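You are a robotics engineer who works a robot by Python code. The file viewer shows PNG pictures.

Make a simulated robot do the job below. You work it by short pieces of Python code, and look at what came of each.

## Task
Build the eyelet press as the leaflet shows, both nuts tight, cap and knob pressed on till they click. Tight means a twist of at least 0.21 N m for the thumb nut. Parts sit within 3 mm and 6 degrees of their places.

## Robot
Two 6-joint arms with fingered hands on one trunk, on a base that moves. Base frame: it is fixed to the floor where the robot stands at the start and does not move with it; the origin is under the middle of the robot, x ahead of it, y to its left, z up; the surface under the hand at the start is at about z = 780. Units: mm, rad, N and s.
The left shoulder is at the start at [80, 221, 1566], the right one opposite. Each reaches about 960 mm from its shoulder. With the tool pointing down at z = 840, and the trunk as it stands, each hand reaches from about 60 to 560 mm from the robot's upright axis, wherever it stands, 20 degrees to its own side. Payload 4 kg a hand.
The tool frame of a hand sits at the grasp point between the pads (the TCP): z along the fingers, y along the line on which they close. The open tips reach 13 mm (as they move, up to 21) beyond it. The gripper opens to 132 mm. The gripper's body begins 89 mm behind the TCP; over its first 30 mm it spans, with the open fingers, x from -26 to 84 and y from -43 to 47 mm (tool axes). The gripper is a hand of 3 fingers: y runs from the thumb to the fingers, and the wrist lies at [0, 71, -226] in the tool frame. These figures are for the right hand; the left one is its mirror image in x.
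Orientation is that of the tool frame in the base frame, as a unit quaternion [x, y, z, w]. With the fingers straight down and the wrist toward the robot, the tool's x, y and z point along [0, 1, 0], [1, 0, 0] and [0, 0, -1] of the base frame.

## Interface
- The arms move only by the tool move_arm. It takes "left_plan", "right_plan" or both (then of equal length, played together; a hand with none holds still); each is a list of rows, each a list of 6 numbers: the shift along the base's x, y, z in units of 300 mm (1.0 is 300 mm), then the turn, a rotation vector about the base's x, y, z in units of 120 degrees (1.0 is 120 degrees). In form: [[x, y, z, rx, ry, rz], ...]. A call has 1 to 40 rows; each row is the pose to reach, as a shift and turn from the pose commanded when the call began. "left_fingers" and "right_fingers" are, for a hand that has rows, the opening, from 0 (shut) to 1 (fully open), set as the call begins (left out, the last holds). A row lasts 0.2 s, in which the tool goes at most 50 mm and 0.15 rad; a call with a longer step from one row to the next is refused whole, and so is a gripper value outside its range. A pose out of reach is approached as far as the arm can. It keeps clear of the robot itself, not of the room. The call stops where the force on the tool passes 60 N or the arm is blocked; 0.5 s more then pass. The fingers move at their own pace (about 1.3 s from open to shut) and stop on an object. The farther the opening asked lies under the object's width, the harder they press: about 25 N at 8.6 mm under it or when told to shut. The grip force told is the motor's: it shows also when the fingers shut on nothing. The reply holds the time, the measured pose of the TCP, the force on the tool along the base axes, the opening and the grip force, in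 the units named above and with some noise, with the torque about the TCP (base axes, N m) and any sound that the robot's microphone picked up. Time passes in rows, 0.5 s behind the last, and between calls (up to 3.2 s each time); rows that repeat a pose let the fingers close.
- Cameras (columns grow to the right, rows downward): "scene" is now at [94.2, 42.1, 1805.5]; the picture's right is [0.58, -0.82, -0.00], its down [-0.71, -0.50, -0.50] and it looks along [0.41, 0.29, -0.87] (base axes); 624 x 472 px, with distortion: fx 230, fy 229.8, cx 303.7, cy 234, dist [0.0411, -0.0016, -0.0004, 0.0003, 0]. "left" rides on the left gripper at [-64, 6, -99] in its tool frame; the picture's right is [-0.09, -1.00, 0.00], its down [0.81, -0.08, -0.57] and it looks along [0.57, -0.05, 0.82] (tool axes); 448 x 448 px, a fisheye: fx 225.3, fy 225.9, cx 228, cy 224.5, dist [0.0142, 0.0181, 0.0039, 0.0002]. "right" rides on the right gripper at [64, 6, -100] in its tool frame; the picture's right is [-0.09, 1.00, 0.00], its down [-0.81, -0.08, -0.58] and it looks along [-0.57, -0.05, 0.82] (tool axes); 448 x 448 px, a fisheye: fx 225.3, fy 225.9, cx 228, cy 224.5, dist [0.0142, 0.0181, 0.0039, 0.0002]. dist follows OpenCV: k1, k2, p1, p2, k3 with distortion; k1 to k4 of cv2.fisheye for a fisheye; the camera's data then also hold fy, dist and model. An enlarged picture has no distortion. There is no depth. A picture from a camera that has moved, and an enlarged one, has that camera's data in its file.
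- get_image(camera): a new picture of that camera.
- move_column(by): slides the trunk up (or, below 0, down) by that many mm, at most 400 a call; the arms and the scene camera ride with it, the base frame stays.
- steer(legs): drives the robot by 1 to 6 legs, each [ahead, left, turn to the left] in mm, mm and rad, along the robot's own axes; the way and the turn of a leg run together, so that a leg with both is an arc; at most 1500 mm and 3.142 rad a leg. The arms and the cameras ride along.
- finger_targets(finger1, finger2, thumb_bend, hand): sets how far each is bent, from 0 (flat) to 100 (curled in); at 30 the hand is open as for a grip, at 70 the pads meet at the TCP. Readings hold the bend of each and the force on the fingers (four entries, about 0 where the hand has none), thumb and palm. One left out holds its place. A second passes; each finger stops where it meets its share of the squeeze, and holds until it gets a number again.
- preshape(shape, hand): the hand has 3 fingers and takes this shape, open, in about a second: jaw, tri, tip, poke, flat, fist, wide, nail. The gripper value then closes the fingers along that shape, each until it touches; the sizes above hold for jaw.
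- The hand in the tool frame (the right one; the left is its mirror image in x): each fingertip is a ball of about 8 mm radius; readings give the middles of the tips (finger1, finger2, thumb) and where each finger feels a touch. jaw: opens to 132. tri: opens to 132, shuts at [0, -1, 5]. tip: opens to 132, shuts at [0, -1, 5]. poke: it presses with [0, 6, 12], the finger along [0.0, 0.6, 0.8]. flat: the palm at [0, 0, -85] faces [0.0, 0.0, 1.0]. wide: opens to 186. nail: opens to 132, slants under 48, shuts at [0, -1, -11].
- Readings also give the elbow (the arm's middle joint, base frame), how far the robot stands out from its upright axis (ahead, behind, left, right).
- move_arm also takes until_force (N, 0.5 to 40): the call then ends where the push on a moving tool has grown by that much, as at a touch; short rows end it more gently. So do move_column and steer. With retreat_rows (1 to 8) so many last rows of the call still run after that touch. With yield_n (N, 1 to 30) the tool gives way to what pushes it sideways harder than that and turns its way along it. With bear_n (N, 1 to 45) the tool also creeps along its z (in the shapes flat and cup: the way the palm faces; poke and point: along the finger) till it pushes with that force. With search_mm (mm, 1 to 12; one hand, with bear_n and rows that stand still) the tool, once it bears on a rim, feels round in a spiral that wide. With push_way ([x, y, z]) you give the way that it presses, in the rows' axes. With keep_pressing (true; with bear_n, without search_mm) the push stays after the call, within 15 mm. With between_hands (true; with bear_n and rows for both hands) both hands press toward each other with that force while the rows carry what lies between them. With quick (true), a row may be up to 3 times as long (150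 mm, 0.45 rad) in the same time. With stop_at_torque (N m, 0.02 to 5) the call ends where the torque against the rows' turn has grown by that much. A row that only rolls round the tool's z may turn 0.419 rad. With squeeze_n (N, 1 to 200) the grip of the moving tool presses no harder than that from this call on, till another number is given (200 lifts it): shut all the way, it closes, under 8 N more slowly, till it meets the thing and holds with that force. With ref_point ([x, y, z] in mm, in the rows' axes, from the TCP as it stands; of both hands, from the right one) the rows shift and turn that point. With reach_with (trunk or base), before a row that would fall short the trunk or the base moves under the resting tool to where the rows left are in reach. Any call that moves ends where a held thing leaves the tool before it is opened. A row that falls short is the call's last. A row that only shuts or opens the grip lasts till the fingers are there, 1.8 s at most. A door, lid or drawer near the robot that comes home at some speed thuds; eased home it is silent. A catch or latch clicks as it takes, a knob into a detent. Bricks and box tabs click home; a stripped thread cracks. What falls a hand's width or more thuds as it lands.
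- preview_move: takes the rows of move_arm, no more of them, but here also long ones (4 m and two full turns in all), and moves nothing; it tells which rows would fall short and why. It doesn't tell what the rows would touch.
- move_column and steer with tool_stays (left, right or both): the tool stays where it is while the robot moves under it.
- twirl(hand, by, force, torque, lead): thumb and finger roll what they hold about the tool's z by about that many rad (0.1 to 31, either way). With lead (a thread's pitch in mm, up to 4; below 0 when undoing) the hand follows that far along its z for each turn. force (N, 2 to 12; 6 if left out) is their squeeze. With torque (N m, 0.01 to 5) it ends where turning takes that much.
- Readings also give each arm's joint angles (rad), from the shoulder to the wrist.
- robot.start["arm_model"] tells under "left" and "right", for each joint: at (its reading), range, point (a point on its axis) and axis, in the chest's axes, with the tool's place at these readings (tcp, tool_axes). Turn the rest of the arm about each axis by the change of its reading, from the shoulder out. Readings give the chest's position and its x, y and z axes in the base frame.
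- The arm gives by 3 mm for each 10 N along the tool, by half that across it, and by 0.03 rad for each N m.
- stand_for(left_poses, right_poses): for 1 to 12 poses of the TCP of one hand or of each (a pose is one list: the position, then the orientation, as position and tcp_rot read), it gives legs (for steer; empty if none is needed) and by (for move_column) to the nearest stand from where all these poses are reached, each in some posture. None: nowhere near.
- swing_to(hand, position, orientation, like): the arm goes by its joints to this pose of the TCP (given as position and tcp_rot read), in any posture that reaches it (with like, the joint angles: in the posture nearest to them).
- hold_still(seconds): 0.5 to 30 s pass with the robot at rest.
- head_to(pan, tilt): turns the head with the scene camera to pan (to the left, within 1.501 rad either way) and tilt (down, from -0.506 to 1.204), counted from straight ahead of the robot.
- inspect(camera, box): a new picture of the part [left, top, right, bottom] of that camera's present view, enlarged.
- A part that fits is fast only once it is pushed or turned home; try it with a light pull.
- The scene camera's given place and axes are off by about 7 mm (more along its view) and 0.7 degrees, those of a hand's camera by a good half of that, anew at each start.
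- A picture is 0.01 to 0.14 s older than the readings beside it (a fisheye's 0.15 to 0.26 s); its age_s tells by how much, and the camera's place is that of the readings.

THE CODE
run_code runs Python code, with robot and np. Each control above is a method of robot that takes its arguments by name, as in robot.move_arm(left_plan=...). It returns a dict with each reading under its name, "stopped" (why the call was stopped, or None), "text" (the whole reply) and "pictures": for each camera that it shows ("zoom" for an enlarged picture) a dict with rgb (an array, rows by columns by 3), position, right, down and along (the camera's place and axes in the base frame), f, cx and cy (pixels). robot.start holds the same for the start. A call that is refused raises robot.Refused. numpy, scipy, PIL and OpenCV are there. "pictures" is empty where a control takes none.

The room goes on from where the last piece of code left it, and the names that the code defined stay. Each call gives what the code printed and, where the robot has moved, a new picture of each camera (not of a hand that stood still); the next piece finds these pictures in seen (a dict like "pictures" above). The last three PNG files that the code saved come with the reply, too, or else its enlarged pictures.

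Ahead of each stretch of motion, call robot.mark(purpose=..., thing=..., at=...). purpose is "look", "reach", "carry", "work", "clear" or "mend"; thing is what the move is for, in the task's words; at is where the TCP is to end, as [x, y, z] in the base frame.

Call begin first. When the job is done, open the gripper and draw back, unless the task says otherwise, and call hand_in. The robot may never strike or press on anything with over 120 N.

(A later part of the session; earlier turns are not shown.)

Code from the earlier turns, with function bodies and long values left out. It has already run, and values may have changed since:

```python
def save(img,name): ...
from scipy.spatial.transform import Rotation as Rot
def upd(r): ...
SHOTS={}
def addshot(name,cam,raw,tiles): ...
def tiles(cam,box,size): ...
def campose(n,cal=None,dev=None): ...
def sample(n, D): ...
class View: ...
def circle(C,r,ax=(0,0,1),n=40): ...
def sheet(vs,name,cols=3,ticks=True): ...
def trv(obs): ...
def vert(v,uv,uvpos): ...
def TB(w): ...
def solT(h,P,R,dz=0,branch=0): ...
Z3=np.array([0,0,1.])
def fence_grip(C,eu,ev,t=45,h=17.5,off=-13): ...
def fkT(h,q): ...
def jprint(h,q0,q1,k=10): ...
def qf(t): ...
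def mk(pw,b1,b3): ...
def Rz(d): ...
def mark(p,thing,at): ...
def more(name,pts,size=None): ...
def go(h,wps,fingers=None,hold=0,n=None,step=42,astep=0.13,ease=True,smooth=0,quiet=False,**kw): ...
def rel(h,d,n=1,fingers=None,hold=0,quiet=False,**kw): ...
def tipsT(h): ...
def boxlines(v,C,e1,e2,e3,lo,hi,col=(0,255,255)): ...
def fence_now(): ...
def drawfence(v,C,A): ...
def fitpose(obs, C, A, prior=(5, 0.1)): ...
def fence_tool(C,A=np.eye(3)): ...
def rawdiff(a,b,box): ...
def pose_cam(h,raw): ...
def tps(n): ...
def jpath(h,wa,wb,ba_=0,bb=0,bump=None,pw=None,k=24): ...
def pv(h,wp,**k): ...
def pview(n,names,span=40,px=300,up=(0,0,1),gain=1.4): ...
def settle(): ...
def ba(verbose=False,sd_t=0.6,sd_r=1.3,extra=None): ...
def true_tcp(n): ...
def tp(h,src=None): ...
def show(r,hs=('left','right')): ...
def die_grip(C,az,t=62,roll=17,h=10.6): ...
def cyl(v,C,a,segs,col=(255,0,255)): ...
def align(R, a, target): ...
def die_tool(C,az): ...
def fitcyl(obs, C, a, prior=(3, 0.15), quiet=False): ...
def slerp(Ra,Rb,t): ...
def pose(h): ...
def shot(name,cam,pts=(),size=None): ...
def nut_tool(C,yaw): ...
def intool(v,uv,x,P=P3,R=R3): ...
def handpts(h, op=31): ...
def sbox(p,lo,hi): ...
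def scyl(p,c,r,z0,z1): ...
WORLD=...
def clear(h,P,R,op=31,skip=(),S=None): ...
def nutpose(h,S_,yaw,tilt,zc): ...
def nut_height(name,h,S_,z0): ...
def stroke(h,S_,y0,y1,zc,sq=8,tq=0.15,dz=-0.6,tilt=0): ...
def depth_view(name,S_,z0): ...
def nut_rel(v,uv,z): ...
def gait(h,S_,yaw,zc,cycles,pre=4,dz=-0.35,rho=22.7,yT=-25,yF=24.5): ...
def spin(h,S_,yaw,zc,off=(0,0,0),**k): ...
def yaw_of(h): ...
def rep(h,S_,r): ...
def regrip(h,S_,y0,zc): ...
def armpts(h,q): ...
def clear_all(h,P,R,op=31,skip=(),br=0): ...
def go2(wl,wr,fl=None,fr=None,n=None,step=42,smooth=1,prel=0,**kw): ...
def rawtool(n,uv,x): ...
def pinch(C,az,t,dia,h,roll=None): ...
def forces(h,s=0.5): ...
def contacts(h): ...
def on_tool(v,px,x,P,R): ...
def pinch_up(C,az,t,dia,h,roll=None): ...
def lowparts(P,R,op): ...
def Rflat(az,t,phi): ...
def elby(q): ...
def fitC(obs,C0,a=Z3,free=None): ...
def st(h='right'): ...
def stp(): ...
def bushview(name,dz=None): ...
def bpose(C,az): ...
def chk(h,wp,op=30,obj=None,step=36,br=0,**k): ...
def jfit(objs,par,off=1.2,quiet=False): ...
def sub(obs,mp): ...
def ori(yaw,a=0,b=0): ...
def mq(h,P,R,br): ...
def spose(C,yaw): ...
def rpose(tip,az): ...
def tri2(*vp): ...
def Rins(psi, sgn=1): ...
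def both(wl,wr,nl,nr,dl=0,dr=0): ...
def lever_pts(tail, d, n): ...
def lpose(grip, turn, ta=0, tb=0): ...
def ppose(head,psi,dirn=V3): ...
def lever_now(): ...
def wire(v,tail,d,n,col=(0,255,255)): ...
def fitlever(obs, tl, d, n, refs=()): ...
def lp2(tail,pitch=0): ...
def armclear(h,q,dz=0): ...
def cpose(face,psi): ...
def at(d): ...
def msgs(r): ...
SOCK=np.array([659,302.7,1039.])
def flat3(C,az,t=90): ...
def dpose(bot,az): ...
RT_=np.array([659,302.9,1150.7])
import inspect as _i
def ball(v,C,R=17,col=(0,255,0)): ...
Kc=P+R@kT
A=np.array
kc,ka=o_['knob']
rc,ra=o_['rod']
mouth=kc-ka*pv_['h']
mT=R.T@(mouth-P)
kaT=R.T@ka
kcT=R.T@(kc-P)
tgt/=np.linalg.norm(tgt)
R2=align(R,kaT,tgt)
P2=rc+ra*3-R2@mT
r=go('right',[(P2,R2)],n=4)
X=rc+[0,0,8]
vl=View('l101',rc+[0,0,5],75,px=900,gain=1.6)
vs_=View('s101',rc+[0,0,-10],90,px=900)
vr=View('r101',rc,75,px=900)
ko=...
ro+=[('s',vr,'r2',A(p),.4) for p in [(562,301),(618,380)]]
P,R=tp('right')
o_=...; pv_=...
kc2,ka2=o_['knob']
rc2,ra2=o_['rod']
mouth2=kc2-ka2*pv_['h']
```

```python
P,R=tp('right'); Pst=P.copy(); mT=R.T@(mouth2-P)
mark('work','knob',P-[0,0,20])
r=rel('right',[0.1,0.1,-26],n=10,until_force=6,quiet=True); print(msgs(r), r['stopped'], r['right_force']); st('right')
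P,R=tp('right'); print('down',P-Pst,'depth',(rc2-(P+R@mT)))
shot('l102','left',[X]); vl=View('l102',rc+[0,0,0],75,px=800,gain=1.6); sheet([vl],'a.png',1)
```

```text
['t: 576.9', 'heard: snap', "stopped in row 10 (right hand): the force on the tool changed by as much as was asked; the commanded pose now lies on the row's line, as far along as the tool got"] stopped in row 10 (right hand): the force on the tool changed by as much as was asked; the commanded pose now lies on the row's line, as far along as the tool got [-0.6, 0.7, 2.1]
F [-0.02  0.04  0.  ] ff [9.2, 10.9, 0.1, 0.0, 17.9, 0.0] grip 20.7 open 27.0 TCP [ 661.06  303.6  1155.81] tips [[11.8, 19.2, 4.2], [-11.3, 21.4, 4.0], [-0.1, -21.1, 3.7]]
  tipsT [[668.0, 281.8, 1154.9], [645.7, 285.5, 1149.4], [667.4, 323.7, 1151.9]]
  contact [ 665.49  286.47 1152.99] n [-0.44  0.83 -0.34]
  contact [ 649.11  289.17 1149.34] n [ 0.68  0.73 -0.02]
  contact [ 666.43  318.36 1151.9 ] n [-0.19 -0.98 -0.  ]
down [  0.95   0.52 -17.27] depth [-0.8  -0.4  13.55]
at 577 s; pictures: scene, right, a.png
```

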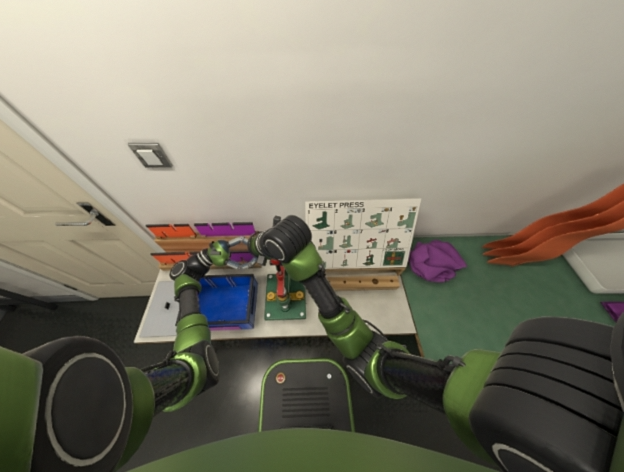

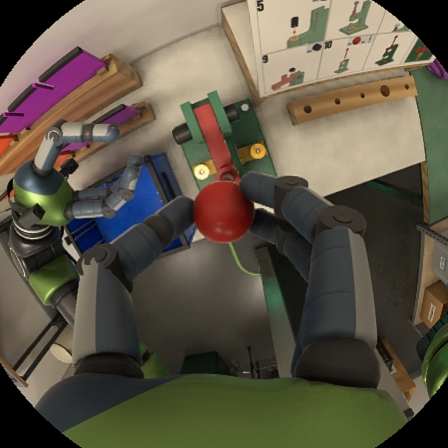

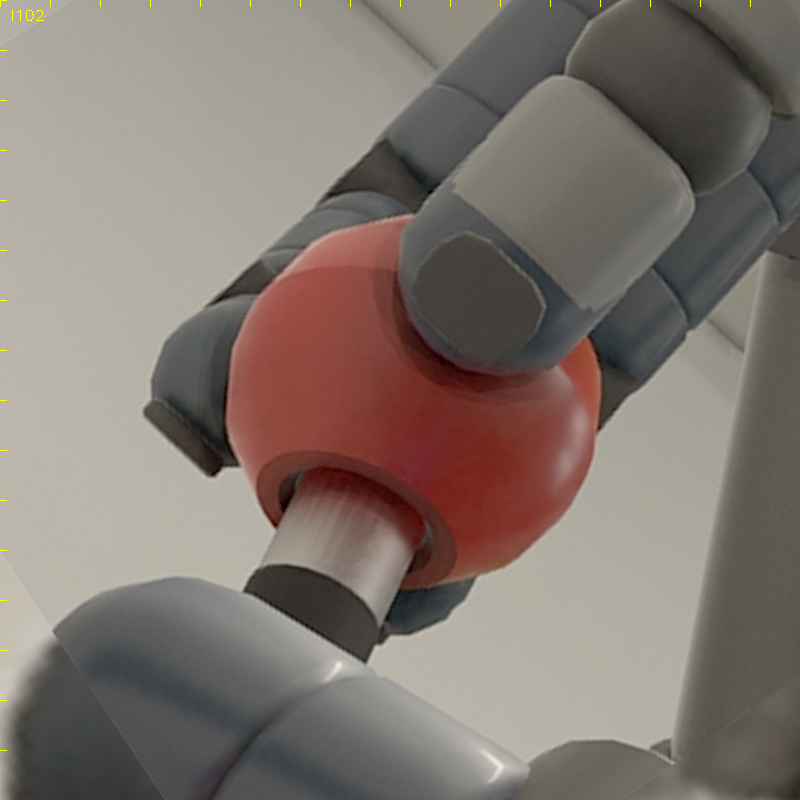

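```python
P,R=tp('right'); Phome=P.copy(); shot('s102','scene',[SOCK])
mark('work','knob',P+[0,0,3])
r=rel('right',[-0.4,-0.2,4],n=4,hold=2,until_force=7,quiet=True); print(msgs(r), r['stopped'], r['right_force'], r.get('right_mean force')); st('right')
P,R=tp('right'); print('up',P-Phome)
shot('l103','left',[X]); shot('s103','scene',[SOCK])
sheet([View('l102',rc+[0,0,-8],60,px=600,gain=1.6),View('l103',rc+[0,0,-8],60,px=600,gain=1.6)],'a.png',2)
sheet([View('s102',SOCK,90,px=600),View('s103',SOCK,90,px=600)],'b.png',2)
```

```text
['t: 578.4'] None [-0.6, 1.0, -1.8] [0.04, 0.51, -1.9]
F [ 0.21  0.47 -1.9 ] ff [8.9, 10.7, 0.1, 0.0, 17.4, 0.1] grip 20.8 open 26.8 TCP [ 660.21  304.06 1157.88] tips [[11.8, 19.2, 4.2], [-11.7, 21.4, 5.6], [-0.1, -21.1, 3.7]]
  tipsT [[667.1, 282.2, 1157.0], [644.9, 286.0, 1149.9], [666.6, 324.1, 1154.0]]
  contact [ 664.62  287.46 1155.63] n [-0.42  0.88 -0.22]
  contact [ 648.11  289.58 1151.9 ] n [0.62 0.69 0.39]
  contact [ 665.48  318.33 1154.29] n [-0.19 -0.98  0.05]
up [-0.85  0.46  2.07]
at 578 s; pictures: scene, right, a.png, b.png
```

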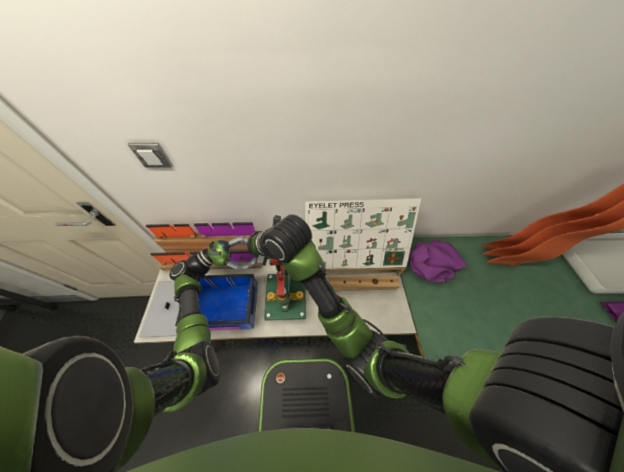

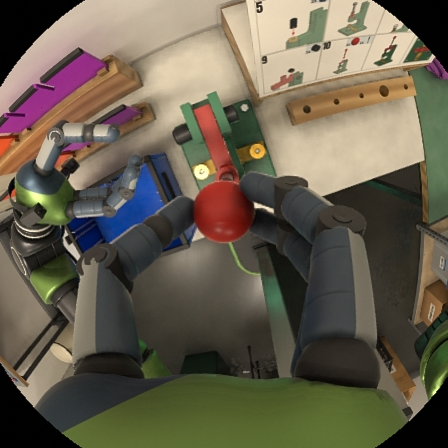

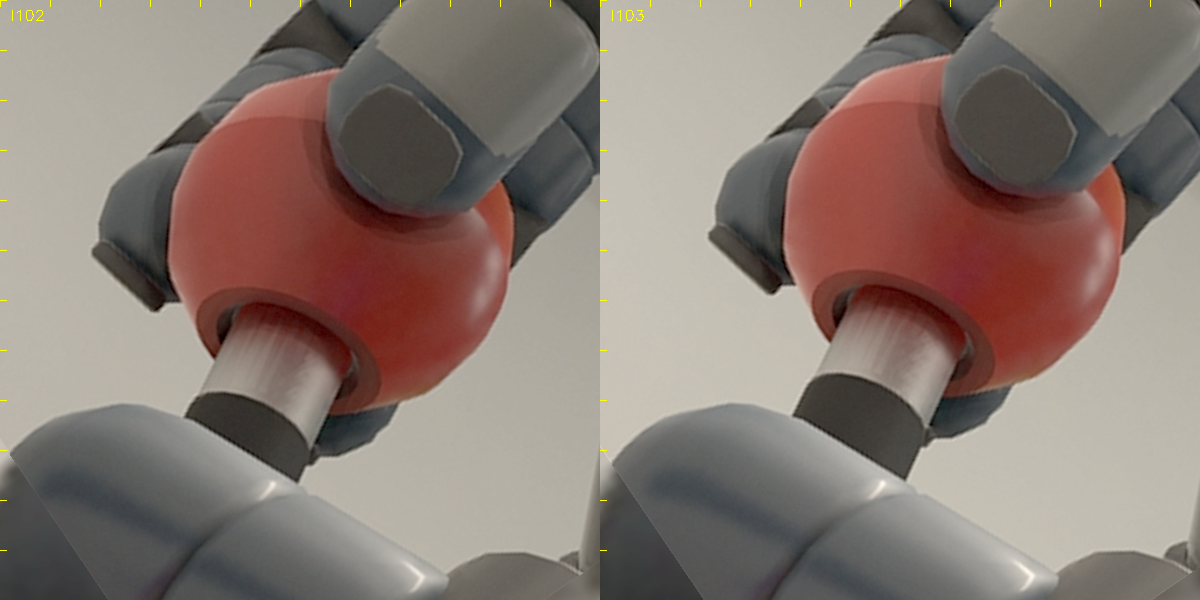

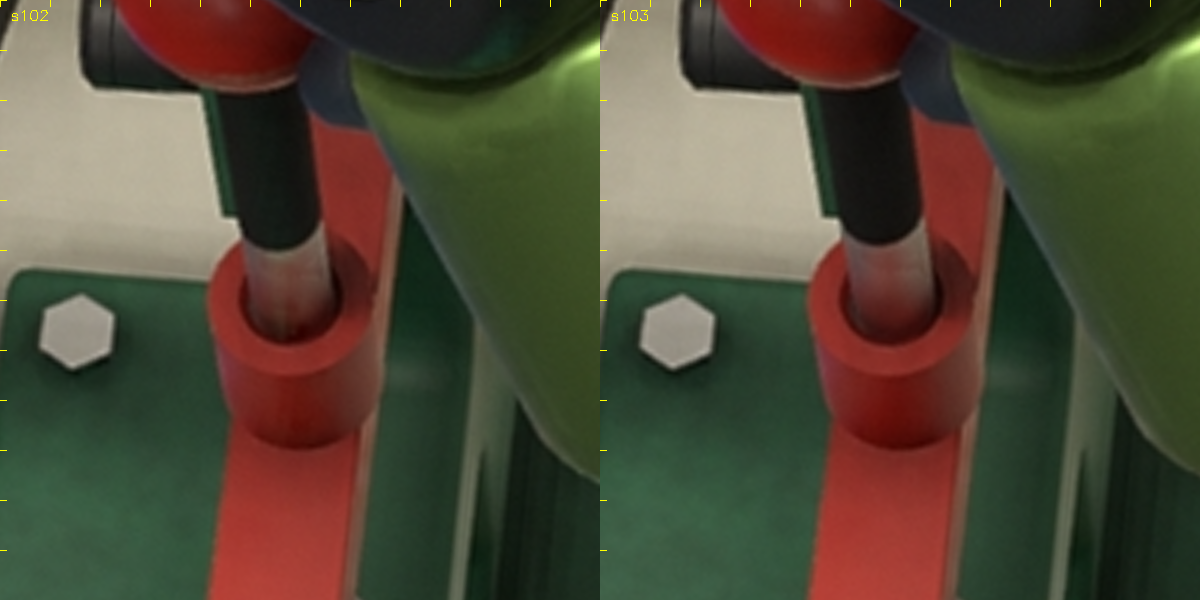

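```python
mark('work','knob',Phome)
r=rel('right',[0,-0.3,-3.8],n=3,hold=2,quiet=True); print(msgs(r), r['stopped'], r['right_force'], r.get('right_mean force')); st('right')
P,R=tp('right'); print('rel home',P-Phome)
KF=P+R@kcT; print(KF)
WORLD['knob']=lambda p,c=KF.copy(): np.linalg.norm(p-c,axis=1)-17.4
Pl,Rl=tp('left')
wr=[(P+[0,0,40],R),(P+[-30,-70,62],R),(np.array([590,110,1190.]),R)]
chk('right',wr,50,smooth=1,step=36)
wl=[(Pl-Rl[:,2]*50+[0,0,5],Rl),(Pl+[-50,120,40],Rl)]
chk('left',wl,27,smooth=1,step=36)
```

```text
['t: 579.5'] None [-0.6, 0.2, 1.3] [-0.11, 0.12, 0.39]
F [-0.06  0.15  0.39] ff [9.4, 10.7, 0.0, 0.0, 17.8, 0.1] grip 20.5 open 26.8 TCP [ 659.85  303.89 1154.41] tips [[11.8, 19.2, 4.2], [-11.7, 21.4, 5.6], [-0.1, -21.1, 3.7]]
  tipsT [[666.8, 282.1, 1153.5], [644.5, 285.8, 1146.4], [666.2, 324.0, 1150.5]]
  contact [ 664.44  287.03 1151.71] n [-0.41  0.86 -0.31]
  contact [ 647.64  288.91 1148.84] n [0.61 0.62 0.49]
  contact [ 664.17  317.99 1150.5 ] n [-0.32 -0.95 -0.  ]
rel home [-1.21  0.28 -1.4 ]
[ 658.76  301.67 1149.54]
[ 659.  303. 1173.] 0.31 (11.0, 'knob') None (-147, array([-0.72,  0.18,  0.  ,  2.22,  0.19, -1.7 ,  2.56]))
[ 655.  293. 1192.] 0.24 (18.8, 'knob') None (-144, array([-0.71,  0.2 ,  0.  ,  2.26,  0.2 , -1.76,  2.57]))
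[ 646.  272. 1204.] 0.18 (24.2, 'knob') None (-150, array([-0.68,  0.19,  0.  ,  2.34,  0.22, -1.83,  2.57]))
[ 635.  246. 1211.] 0.13 (36.6, 'knob') None (-162, array([-0.64,  0.15,  0.  ,  2.42,  0.25, -1.88,  2.55]))
[ 625.  219. 1212.] 0.07 (53.9, 'knob') None (-176, array([-0.58,  0.1 ,  0.  ,  2.49,  0.29, -1.91,  2.53]))
[ 616.  192. 1207.] 0.01 (73.1, 'knob') None (-192, array([-0.51,  0.04,  0.  ,  2.55,  0.34, -1.92,  2.49]))
[ 607.  164. 1202.] -0.04 (92.5, 'knob') None (-207, array([-0.43, -0.02,  0.  ,  2.6 ,  0.39, -1.92,  2.45]))
[ 599.  139. 1196.] -0.08 (110.6, 'knob') None (-217, array([-0.35, -0.08,  0.  ,  2.64,  0.45, -1.92,  2.39]))
[ 593.  121. 1192.] -0.1 (124.0, 'knob') None (-223, array([-0.28, -0.13,  0.  ,  2.67,  0.49, -1.92,  2.35]))
[ 590.  110. 1190.] -0.11 (132.6, 'knob') None (-225, array([-0.23, -0.15,  0.  ,  2.68,  0.52, -1.92,  2.32]))
10 right hand would fall short: row 7, 8, 9, 10 (row 7: joint 3 at its end (1 is at the shoulder); short by 27.0 mm and 0.0 rad; no clear posture reaches the last pose from 
[ 727.  413. 1064.] 0.47 (59.9, 'pinend') None (-265, array([ 0.48,  0.13,  0.  ,  1.19,  1.88, -1.54,  2.47]))
[ 724.  439. 1070.] 0.42 (85.9, 'pinend') None (-274, array([ 0.54,  0.15,  0.  ,  1.17,  1.86, -1.59,  2.49]))
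[ 711.  465. 1079.] 0.36 (109.9, 'bluebox') None (-280, array([ 0.61,  0.15,  0.  ,  1.2 ,  1.85, -1.64,  2.54]))
[ 695.  487. 1090.] 0.31 (120.1, 'bluebox') None (-283, array([ 0.68,  0.14,  0.  ,  1.25,  1.84, -1.7 ,  2.59]))
[ 683.  503. 1097.] 0.27 (127.6, 'bluebox') None (-286, array([ 0.72,  0.14,  0.  ,  1.27,  1.84, -1.73,  2.62]))
[ 677.  512. 1102.] 0.25 (132.1, 'bluebox') None (-288, array([ 0.75,  0.14,  0.  ,  1.29,  1.84, -1.76,  2.65]))
6 every row is in reach
at 580 s; pictures: scene, right
```

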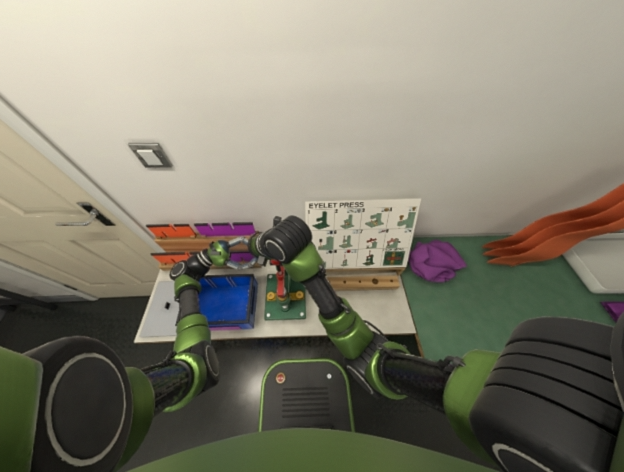

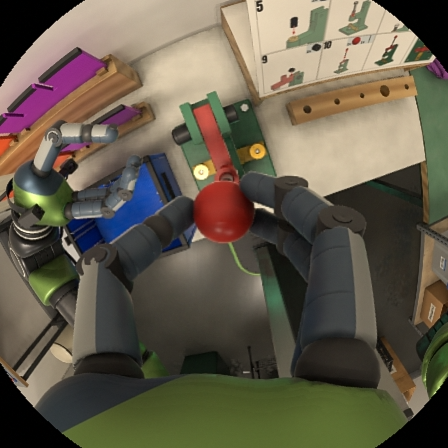

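```python
shot('l104','left',[X]); shot('s104','scene',[SOCK])
vv=[View(n,rc+[0,0,-12],50,px=500,gain=1.6) for n in ('l101','l102','l103','l104')]
ww=[View(n,SOCK,70,px=500) for n in ('s101','s102','s104')]
sheet(vv[:1]+vv[1:2]+vv[3:]+ww,'a.png',3)
for n in ('l101','l102','l103','l104'): print(n, SHOTS[n]['raw']['position'], SHOTS[n]['st']['right_position'])
```

```text
l101 [ 548.22  716.49 1004.21] [520.7, 506.4, 1172.5]
l102 [ 547.82  716.44 1004.16] [521.4, 506.4, 1155.9]
l103 [ 547.07  716.64 1004.71] [521.0, 506.3, 1158.0]
l104 [ 547.27  715.99 1004.86] [520.4, 507.3, 1154.6]
at 580 s; pictures: a.png
```

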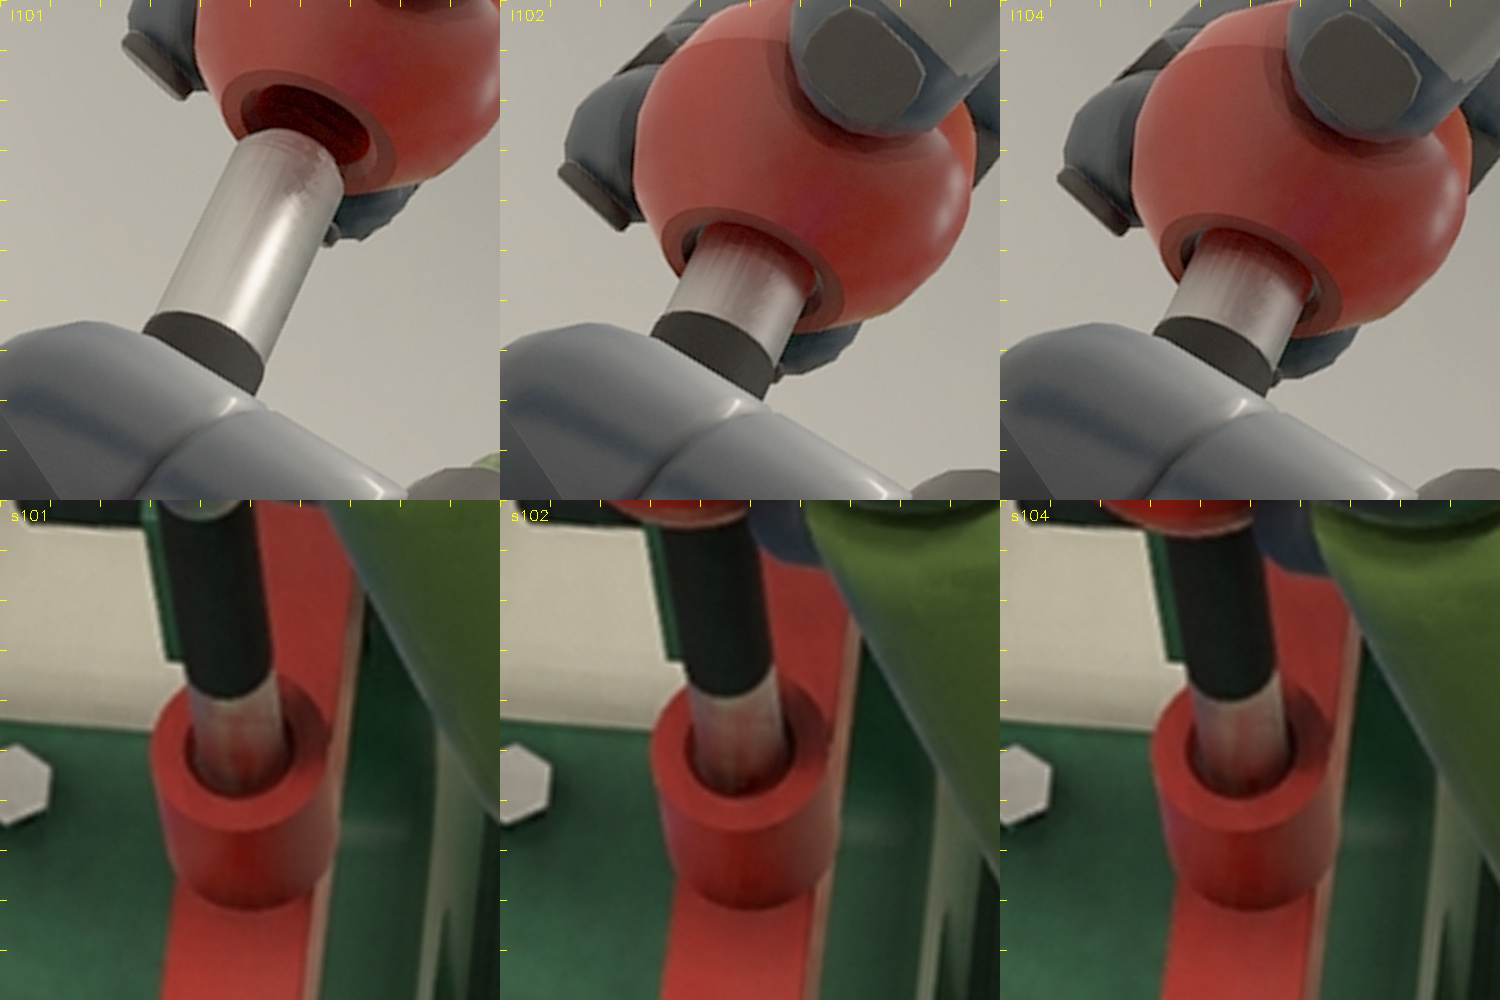

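```python
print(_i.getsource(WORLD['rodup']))
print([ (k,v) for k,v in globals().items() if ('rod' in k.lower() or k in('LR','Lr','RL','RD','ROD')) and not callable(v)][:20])
v=ww[2]
for uv in [(230,200),(240,298),(240,328)]:
    o,d=v.ray(uv); print(uv,o,d)
# heights of the near points of: sleeve's lower end (r6), socket mouth (r7.5), socket outer rim (r12.5)
for uv,rr in [((228,201),6),((240,298),7.5),((240,328),12.5)]:
    best=min(((np.abs(v.pr(circle(np.r_[SOCK[:2],z],rr,Z3,120))-uv).sum(1).min(),z) for z in np.arange(1000,1100,.25)))
    print(uv,best)
shot('s105','scene',[]); 
z=robot.inspect(camera='scene',box=[358,246,392,272])['pictures']['zoom']; save(z['rgb'],'a.png')
```

```text
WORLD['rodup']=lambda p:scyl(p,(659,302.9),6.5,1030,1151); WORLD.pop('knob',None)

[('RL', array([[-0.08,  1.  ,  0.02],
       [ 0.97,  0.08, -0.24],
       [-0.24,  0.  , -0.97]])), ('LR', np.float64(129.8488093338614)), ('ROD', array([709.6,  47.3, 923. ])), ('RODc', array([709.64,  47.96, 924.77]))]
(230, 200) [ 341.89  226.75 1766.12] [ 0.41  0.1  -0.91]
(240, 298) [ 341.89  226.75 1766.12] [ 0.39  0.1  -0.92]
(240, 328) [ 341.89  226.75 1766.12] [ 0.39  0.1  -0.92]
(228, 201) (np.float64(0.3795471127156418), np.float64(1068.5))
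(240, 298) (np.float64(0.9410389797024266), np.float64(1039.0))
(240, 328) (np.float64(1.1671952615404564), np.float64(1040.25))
at 580 s; pictures: a.png
```

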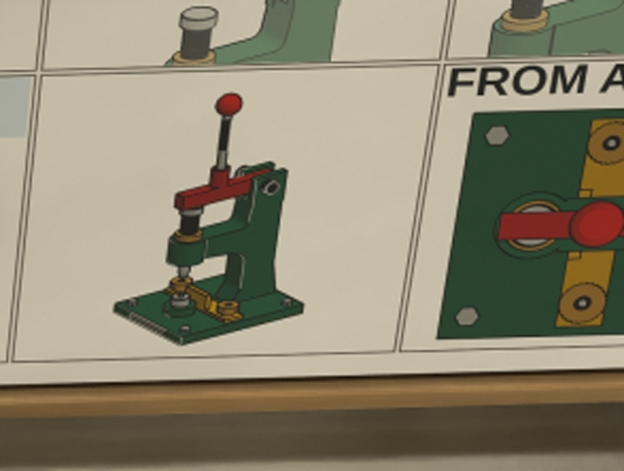

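```python
P,R=tp('right'); Pl,Rl=tp('left')
Re=ori(-95,20,0)
wr=[(P+[0,0,45],R),(np.array([662,235,1205.]),R),(np.array([645,150,1160.]),slerp(R,Re,.5)),(np.array([620,70,1090.]),Re)]
chk('right',wr,56,smooth=1,step=36)
wl=[(Pl-Rl[:,2]*50+[0,0,5],Rl),(Pl+[-50,125,35],Rl)]
a=both(wl,wr,9,12,0,0)
```

```text
[ 660.  302. 1175.] 0.3 (14.6, 'knob') None (-146, array([-0.72,  0.19,  0.  ,  2.22,  0.19, -1.7 ,  2.56]))
[ 660.  290. 1194.] 0.24 (21.4, 'knob') None (-144, array([-0.69,  0.21,  0.  ,  2.26,  0.21, -1.77,  2.56]))
[ 661.  263. 1202.] 0.19 (23.4, 'knob') None (-153, array([-0.63,  0.19,  0.  ,  2.32,  0.25, -1.82,  2.53]))
[ 660.  231. 1199.] 0.17 (32.0, 'knob') None (-170, array([-0.55,  0.14,  0.  ,  2.38,  0.31, -1.84,  2.48]))
[ 655.  201. 1187.] 0.14 (45.1, 'knob') None (-191, array([-0.47,  0.06,  0.  ,  2.43,  0.37, -1.82,  2.4 ]))
[ 649.  171. 1171.] 0.1 (57.8, 'knob') None (-209, array([-0.39, -0.03,  0.  ,  2.46,  0.43, -1.79,  2.29]))
[ 642.  144. 1153.] 0.08 (72.8, 'knob') None (-222, array([-0.29, -0.12,  0.  ,  2.48,  0.5 , -1.75,  2.17]))
[ 635.  118. 1132.] 0.08 (93.4, 'knob') None (-228, array([-0.2 , -0.21,  0.  ,  2.48,  0.56, -1.71,  2.04]))
[ 628.   96. 1112.] 0.09 (116.2, 'knob') None (-228, array([-0.1 , -0.28,  0.  ,  2.47,  0.62, -1.68,  1.9 ]))
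[ 623.   80. 1098.] 0.11 (134.3, 'knob') None (-224, array([-0.03, -0.33,  0.  ,  2.46,  0.66, -1.67,  1.8 ]))
[ 620.   70. 1090.] 0.12 (145.5, 'knob') None (-220, array([ 0.02, -0.35,  0.  ,  2.45,  0.68, -1.67,  1.74]))
11 every row is in reach
12 every row is in reach
left_plan max step 19.5
right_plan max step 30.5
at 580 s; pictures: scene
```

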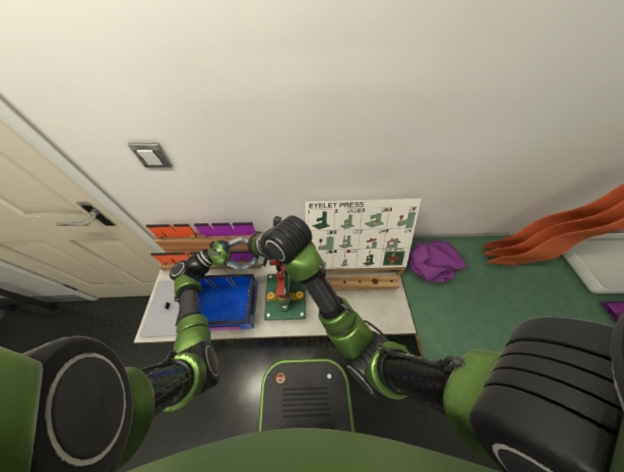

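```python
mark('clear','knob',wr[-1][0])
r=rel('right',[0,0,0],n=2,fingers=60/132,quiet=True); print(msgs(r)); st('right')
PIN_=np.array([730,330,1003.])
shot('l106','left',[X,PIN_])
a=both(wl,wr,9,12,0,0)
if a is not None:
    r=upd(robot.move_arm(**a,left_fingers=60/132,right_fingers=60/132)); print(msgs(r),r['stopped']); st('right'); st('left')
```

```text
['t: 581.1']
F [0.08 0.27 0.48] ff [0.1, 0.0, 0.1, 0.0, 0.0, 0.1] grip 0.0 open 59.8 TCP [ 660.95  302.94 1154.2 ] tips [[12.4, 38.5, 4.7], [-12.4, 37.9, 5.1], [0.7, -38.8, 4.3]]
  tipsT [[663.4, 262.3, 1153.3], [640.5, 269.1, 1146.8], [672.9, 339.8, 1149.6]]
  contact [ 665.51  286.07 1151.56] n [ 0.09  0.99 -0.07]
  contact [ 648.71  287.96 1148.7 ] n [0.4  0.91 0.09]
  contact [ 665.29  317.03 1150.25] n [-0.32 -0.95  0.03]
12 every row is in reach
left_plan max step 19.5
right_plan max step 30.5
['t: 584.1'] None
F [0.08 0.27 0.48] ff [0.0, 0.1, 0.0, 0.0, 0.0, 0.0] grip 0.1 open 60.0 TCP [ 619.21   71.3  1090.04] tips [[12.4, 38.5, 4.7], [-12.4, 37.9, 5.1], [0.7, -38.8, 4.3]]
  tipsT [[629.2, 31.8, 1089.9], [606.2, 34.3, 1081.0], [624.5, 109.8, 1086.2]]
  contact [ 627.08   55.6  1088.06] n [-0.09  0.99 -0.08]
  contact [ 610.6    54.35 1083.47] n [0.21 0.97 0.12]
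  contact [ 621.23   85.98 1086.39] n [-0.14 -0.99  0.01]
F [-0.12 -0.01 -0.07] ff [0.1, 0.0, 0.0, 0.0, 0.0, 0.0] grip 0.0 open 59.8 TCP [ 677.04  516.53 1096.45] tips [[-12.3, 38.2, 4.6], [11.8, 38.7, 5.1], [0.2, -38.9, 4.2]]
  tipsT [[648.8, 513.5, 1067.7], [637.2, 512.9, 1088.7], [711.2, 510.8, 1114.6]]
  contact [ 696.96  500.5  1111.36] n [-0.8  -0.57 -0.18]
at 584 s; pictures: scene, right, left, 1455_zoom.png, 1456_zoom.png
```

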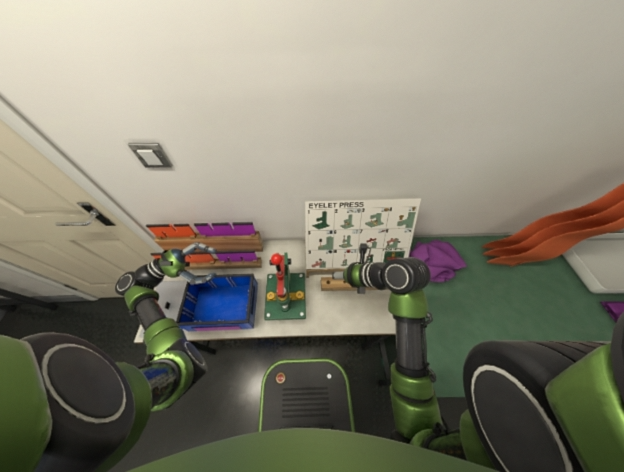

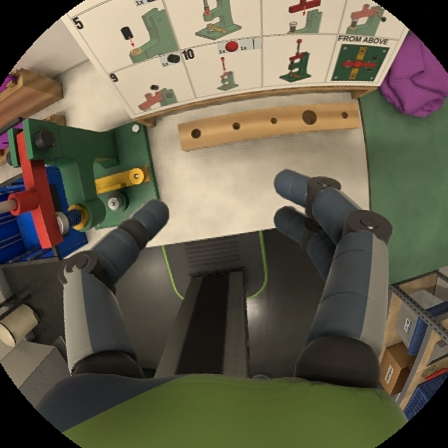

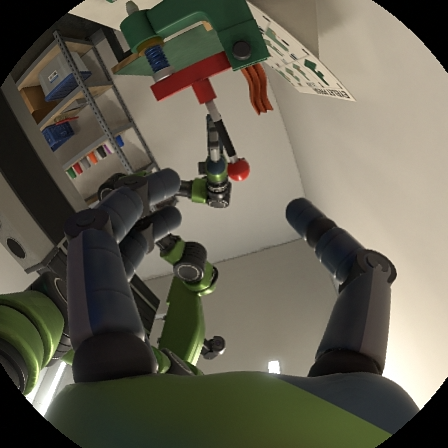

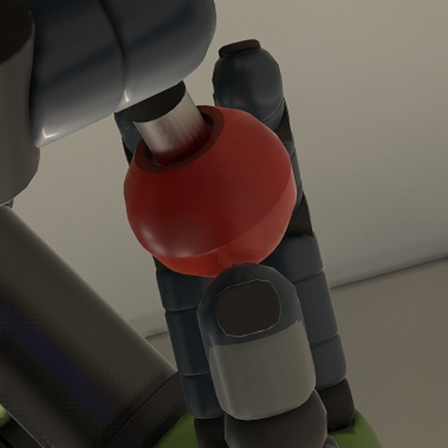

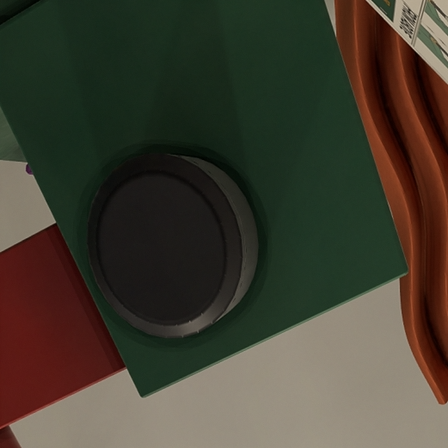

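```python
pts=[KF,SOCK,np.array([730,302,1003.]),np.array([600,302,980.]),np.array([620,302,830.]),np.array([620,370,815.]),np.array([620,235,815.])]
shot('s107','scene',pts); shot('r107','right',pts[1:]); shot('l107','left',pts[:4]+[np.array([600,302,900.])])
sheet([View('s107',[660,302,960],260,px=900),View('r107',[650,302,920],330,px=900)],'a.png',2)
sheet([View('l107',[660,302,1030],330,px=900),View('s107',[715,302,1005],110,px=900)],'b.png',2)
```

```text
at 584 s; pictures: a.png, b.png
```

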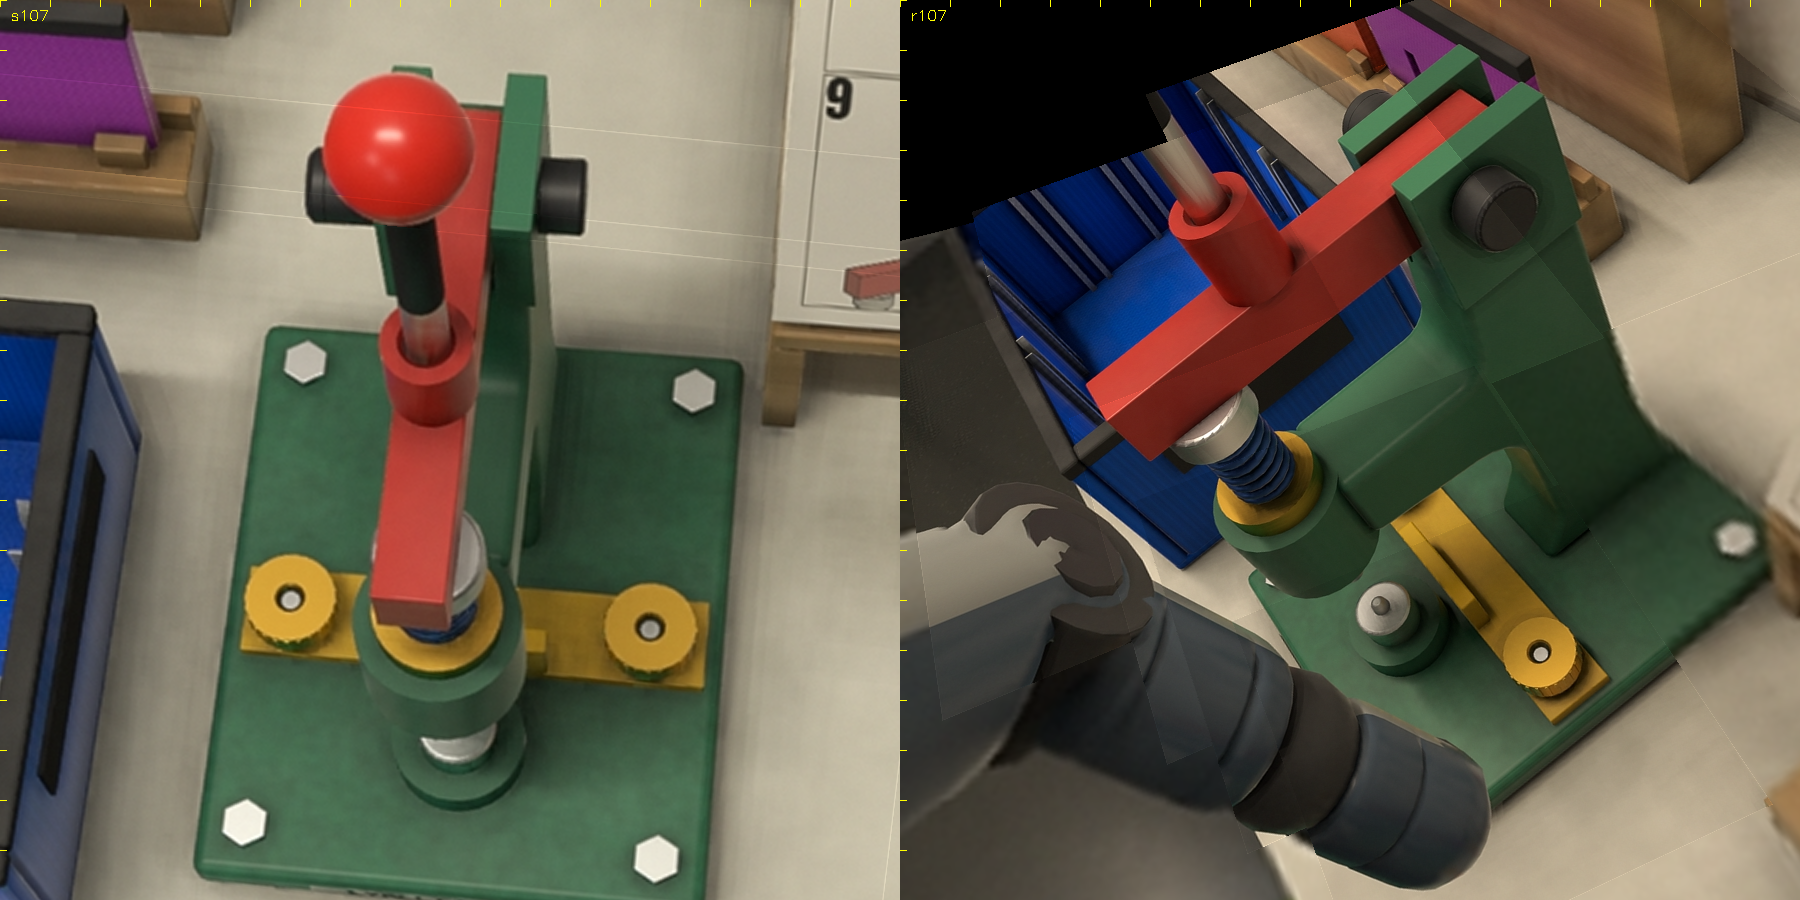

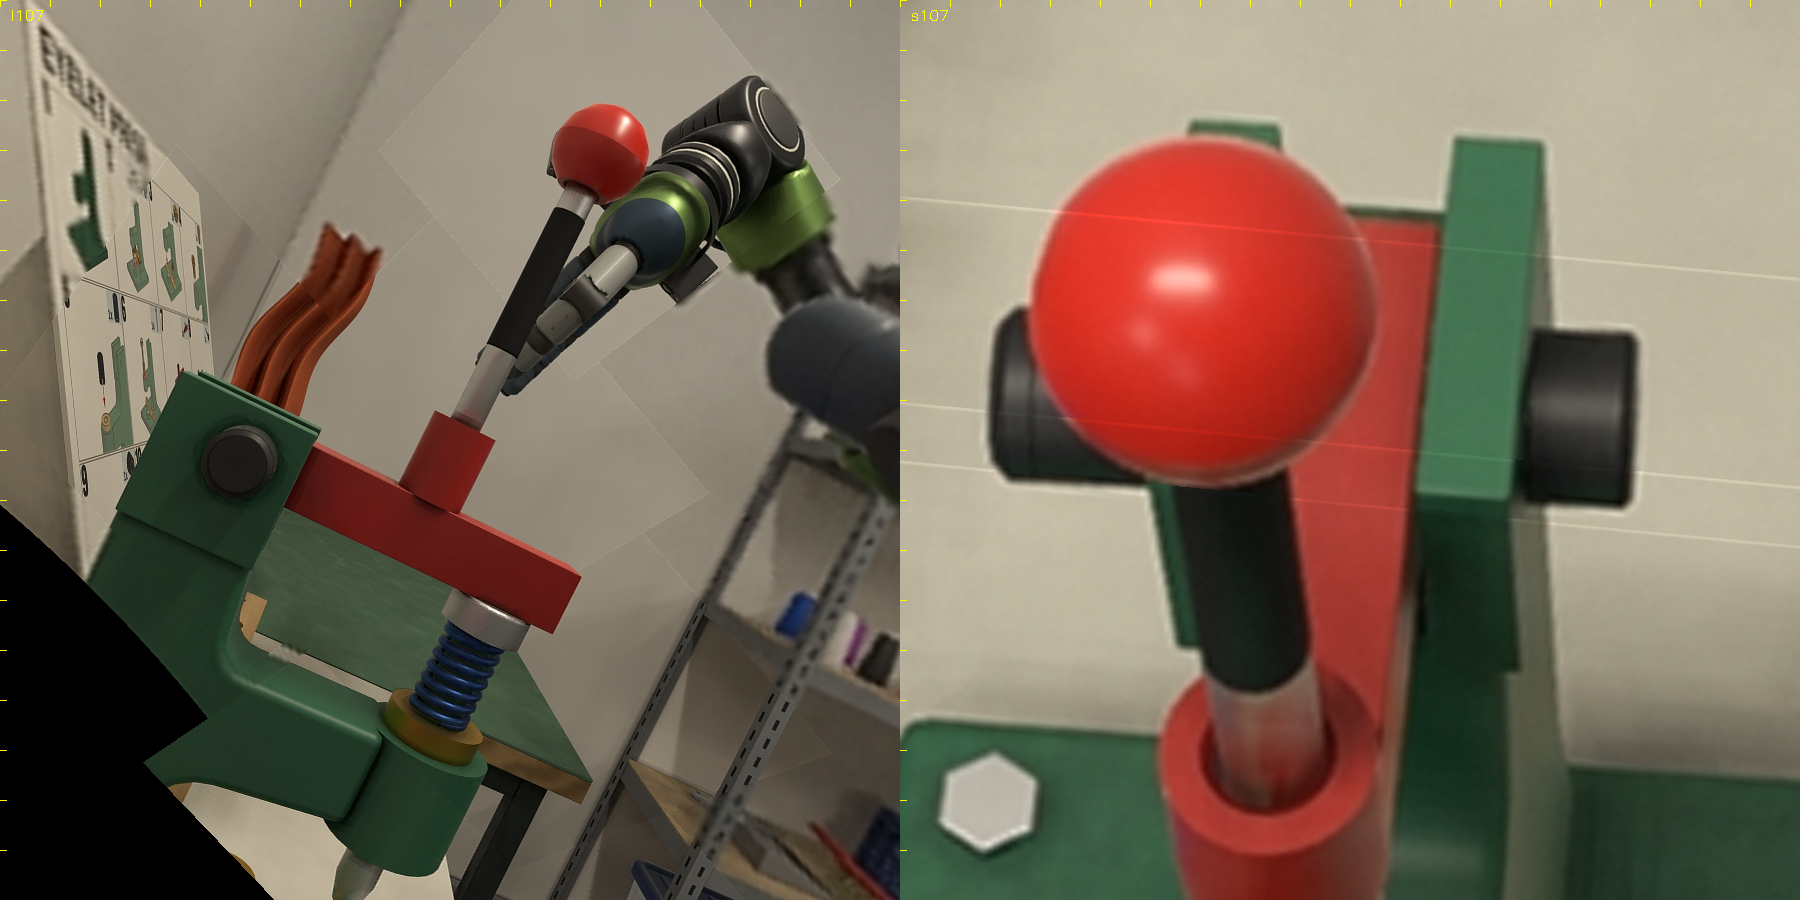

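```python
names=[n for n in SHOTS if n.startswith('s') and n[1:].isdigit() and int(n[1:])>=88]
print([(n,SHOTS[n]['st']['t']) for n in names])
sel=[n for n in names if SHOTS[n]['st']['t']<556][-4:]+['s98','s107']
sheet([View(n,[728,302,1003],110,px=560) for n in sel],'a.png',3)
```

```text
[('s89', 514.1), ('s90', 520.8), ('s91', 528.4), ('s92', 530.1), ('s93', 538.3), ('s94', 544.7), ('s95', 554.7), ('s97', 559.3), ('s98', 564.6), ('s99', 569.3), ('s100', 573.1), ('s101', 574.3), ('s102', 576.9), ('s103', 578.4), ('s104', 579.5), ('s105', 579.5), ('s107', 584.1)]
at 584 s; pictures: a.png
```

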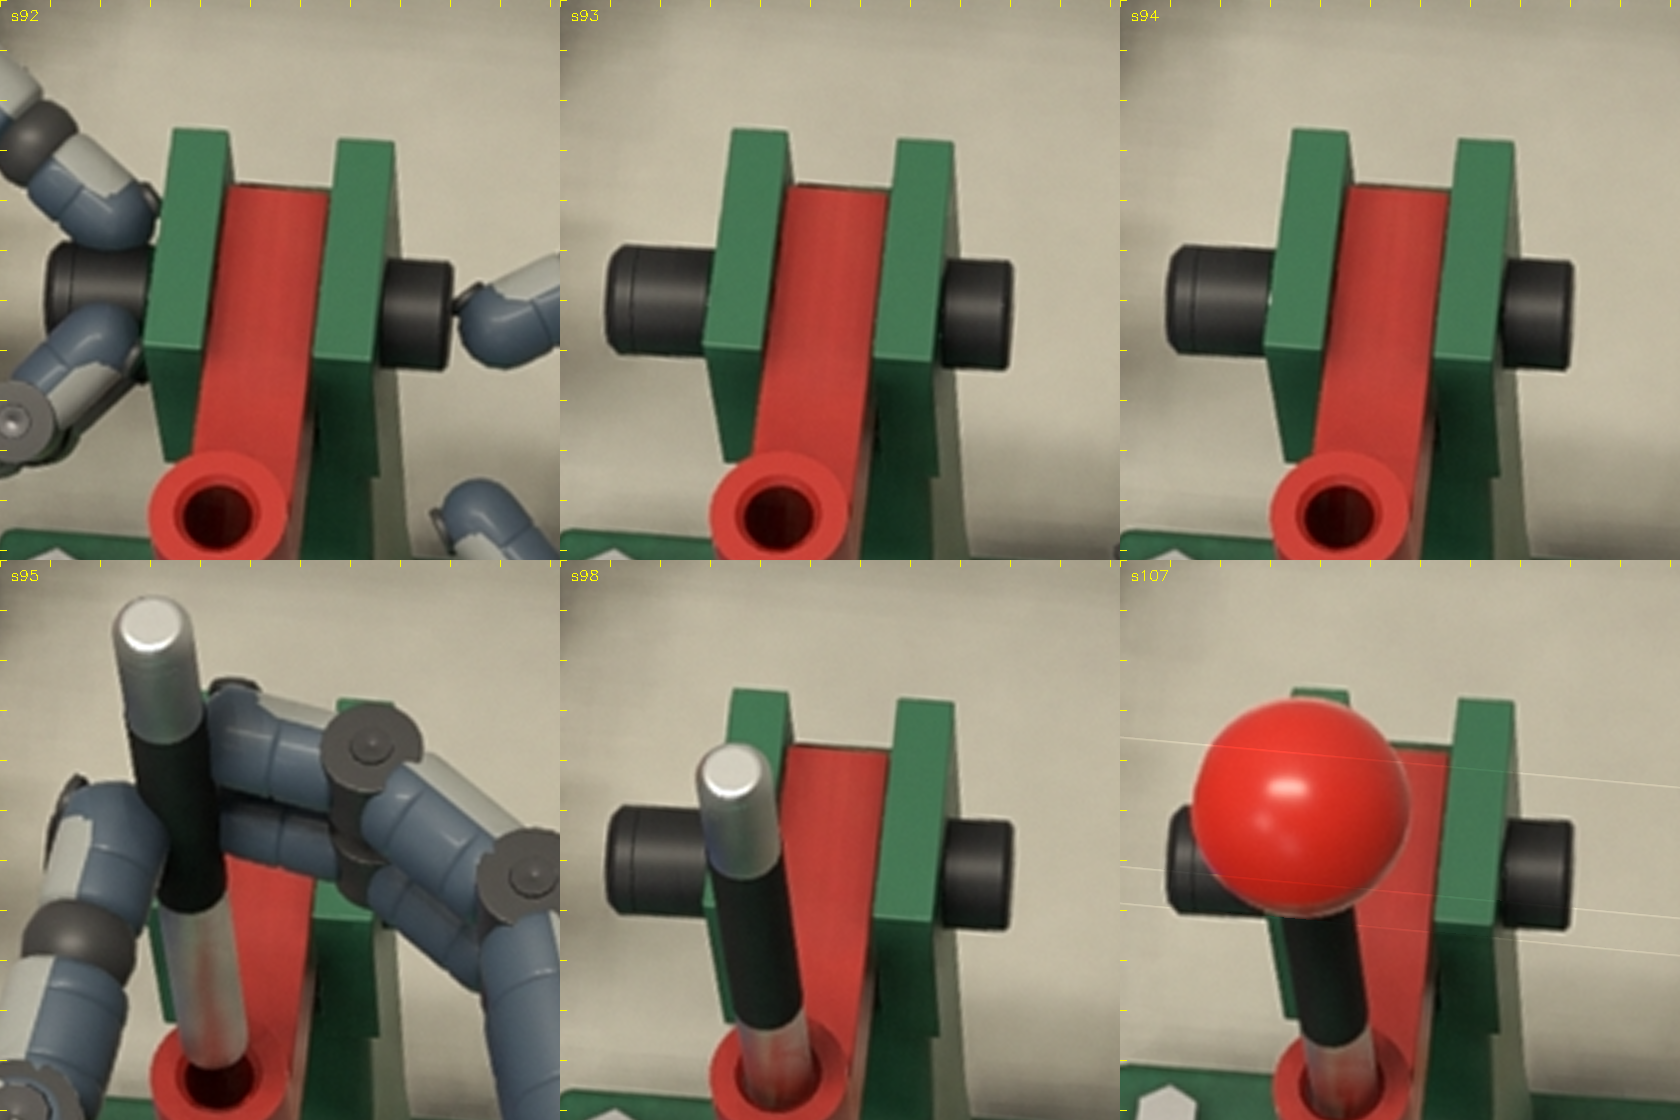

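Request:
hand_in()

```text
Handed in.
```

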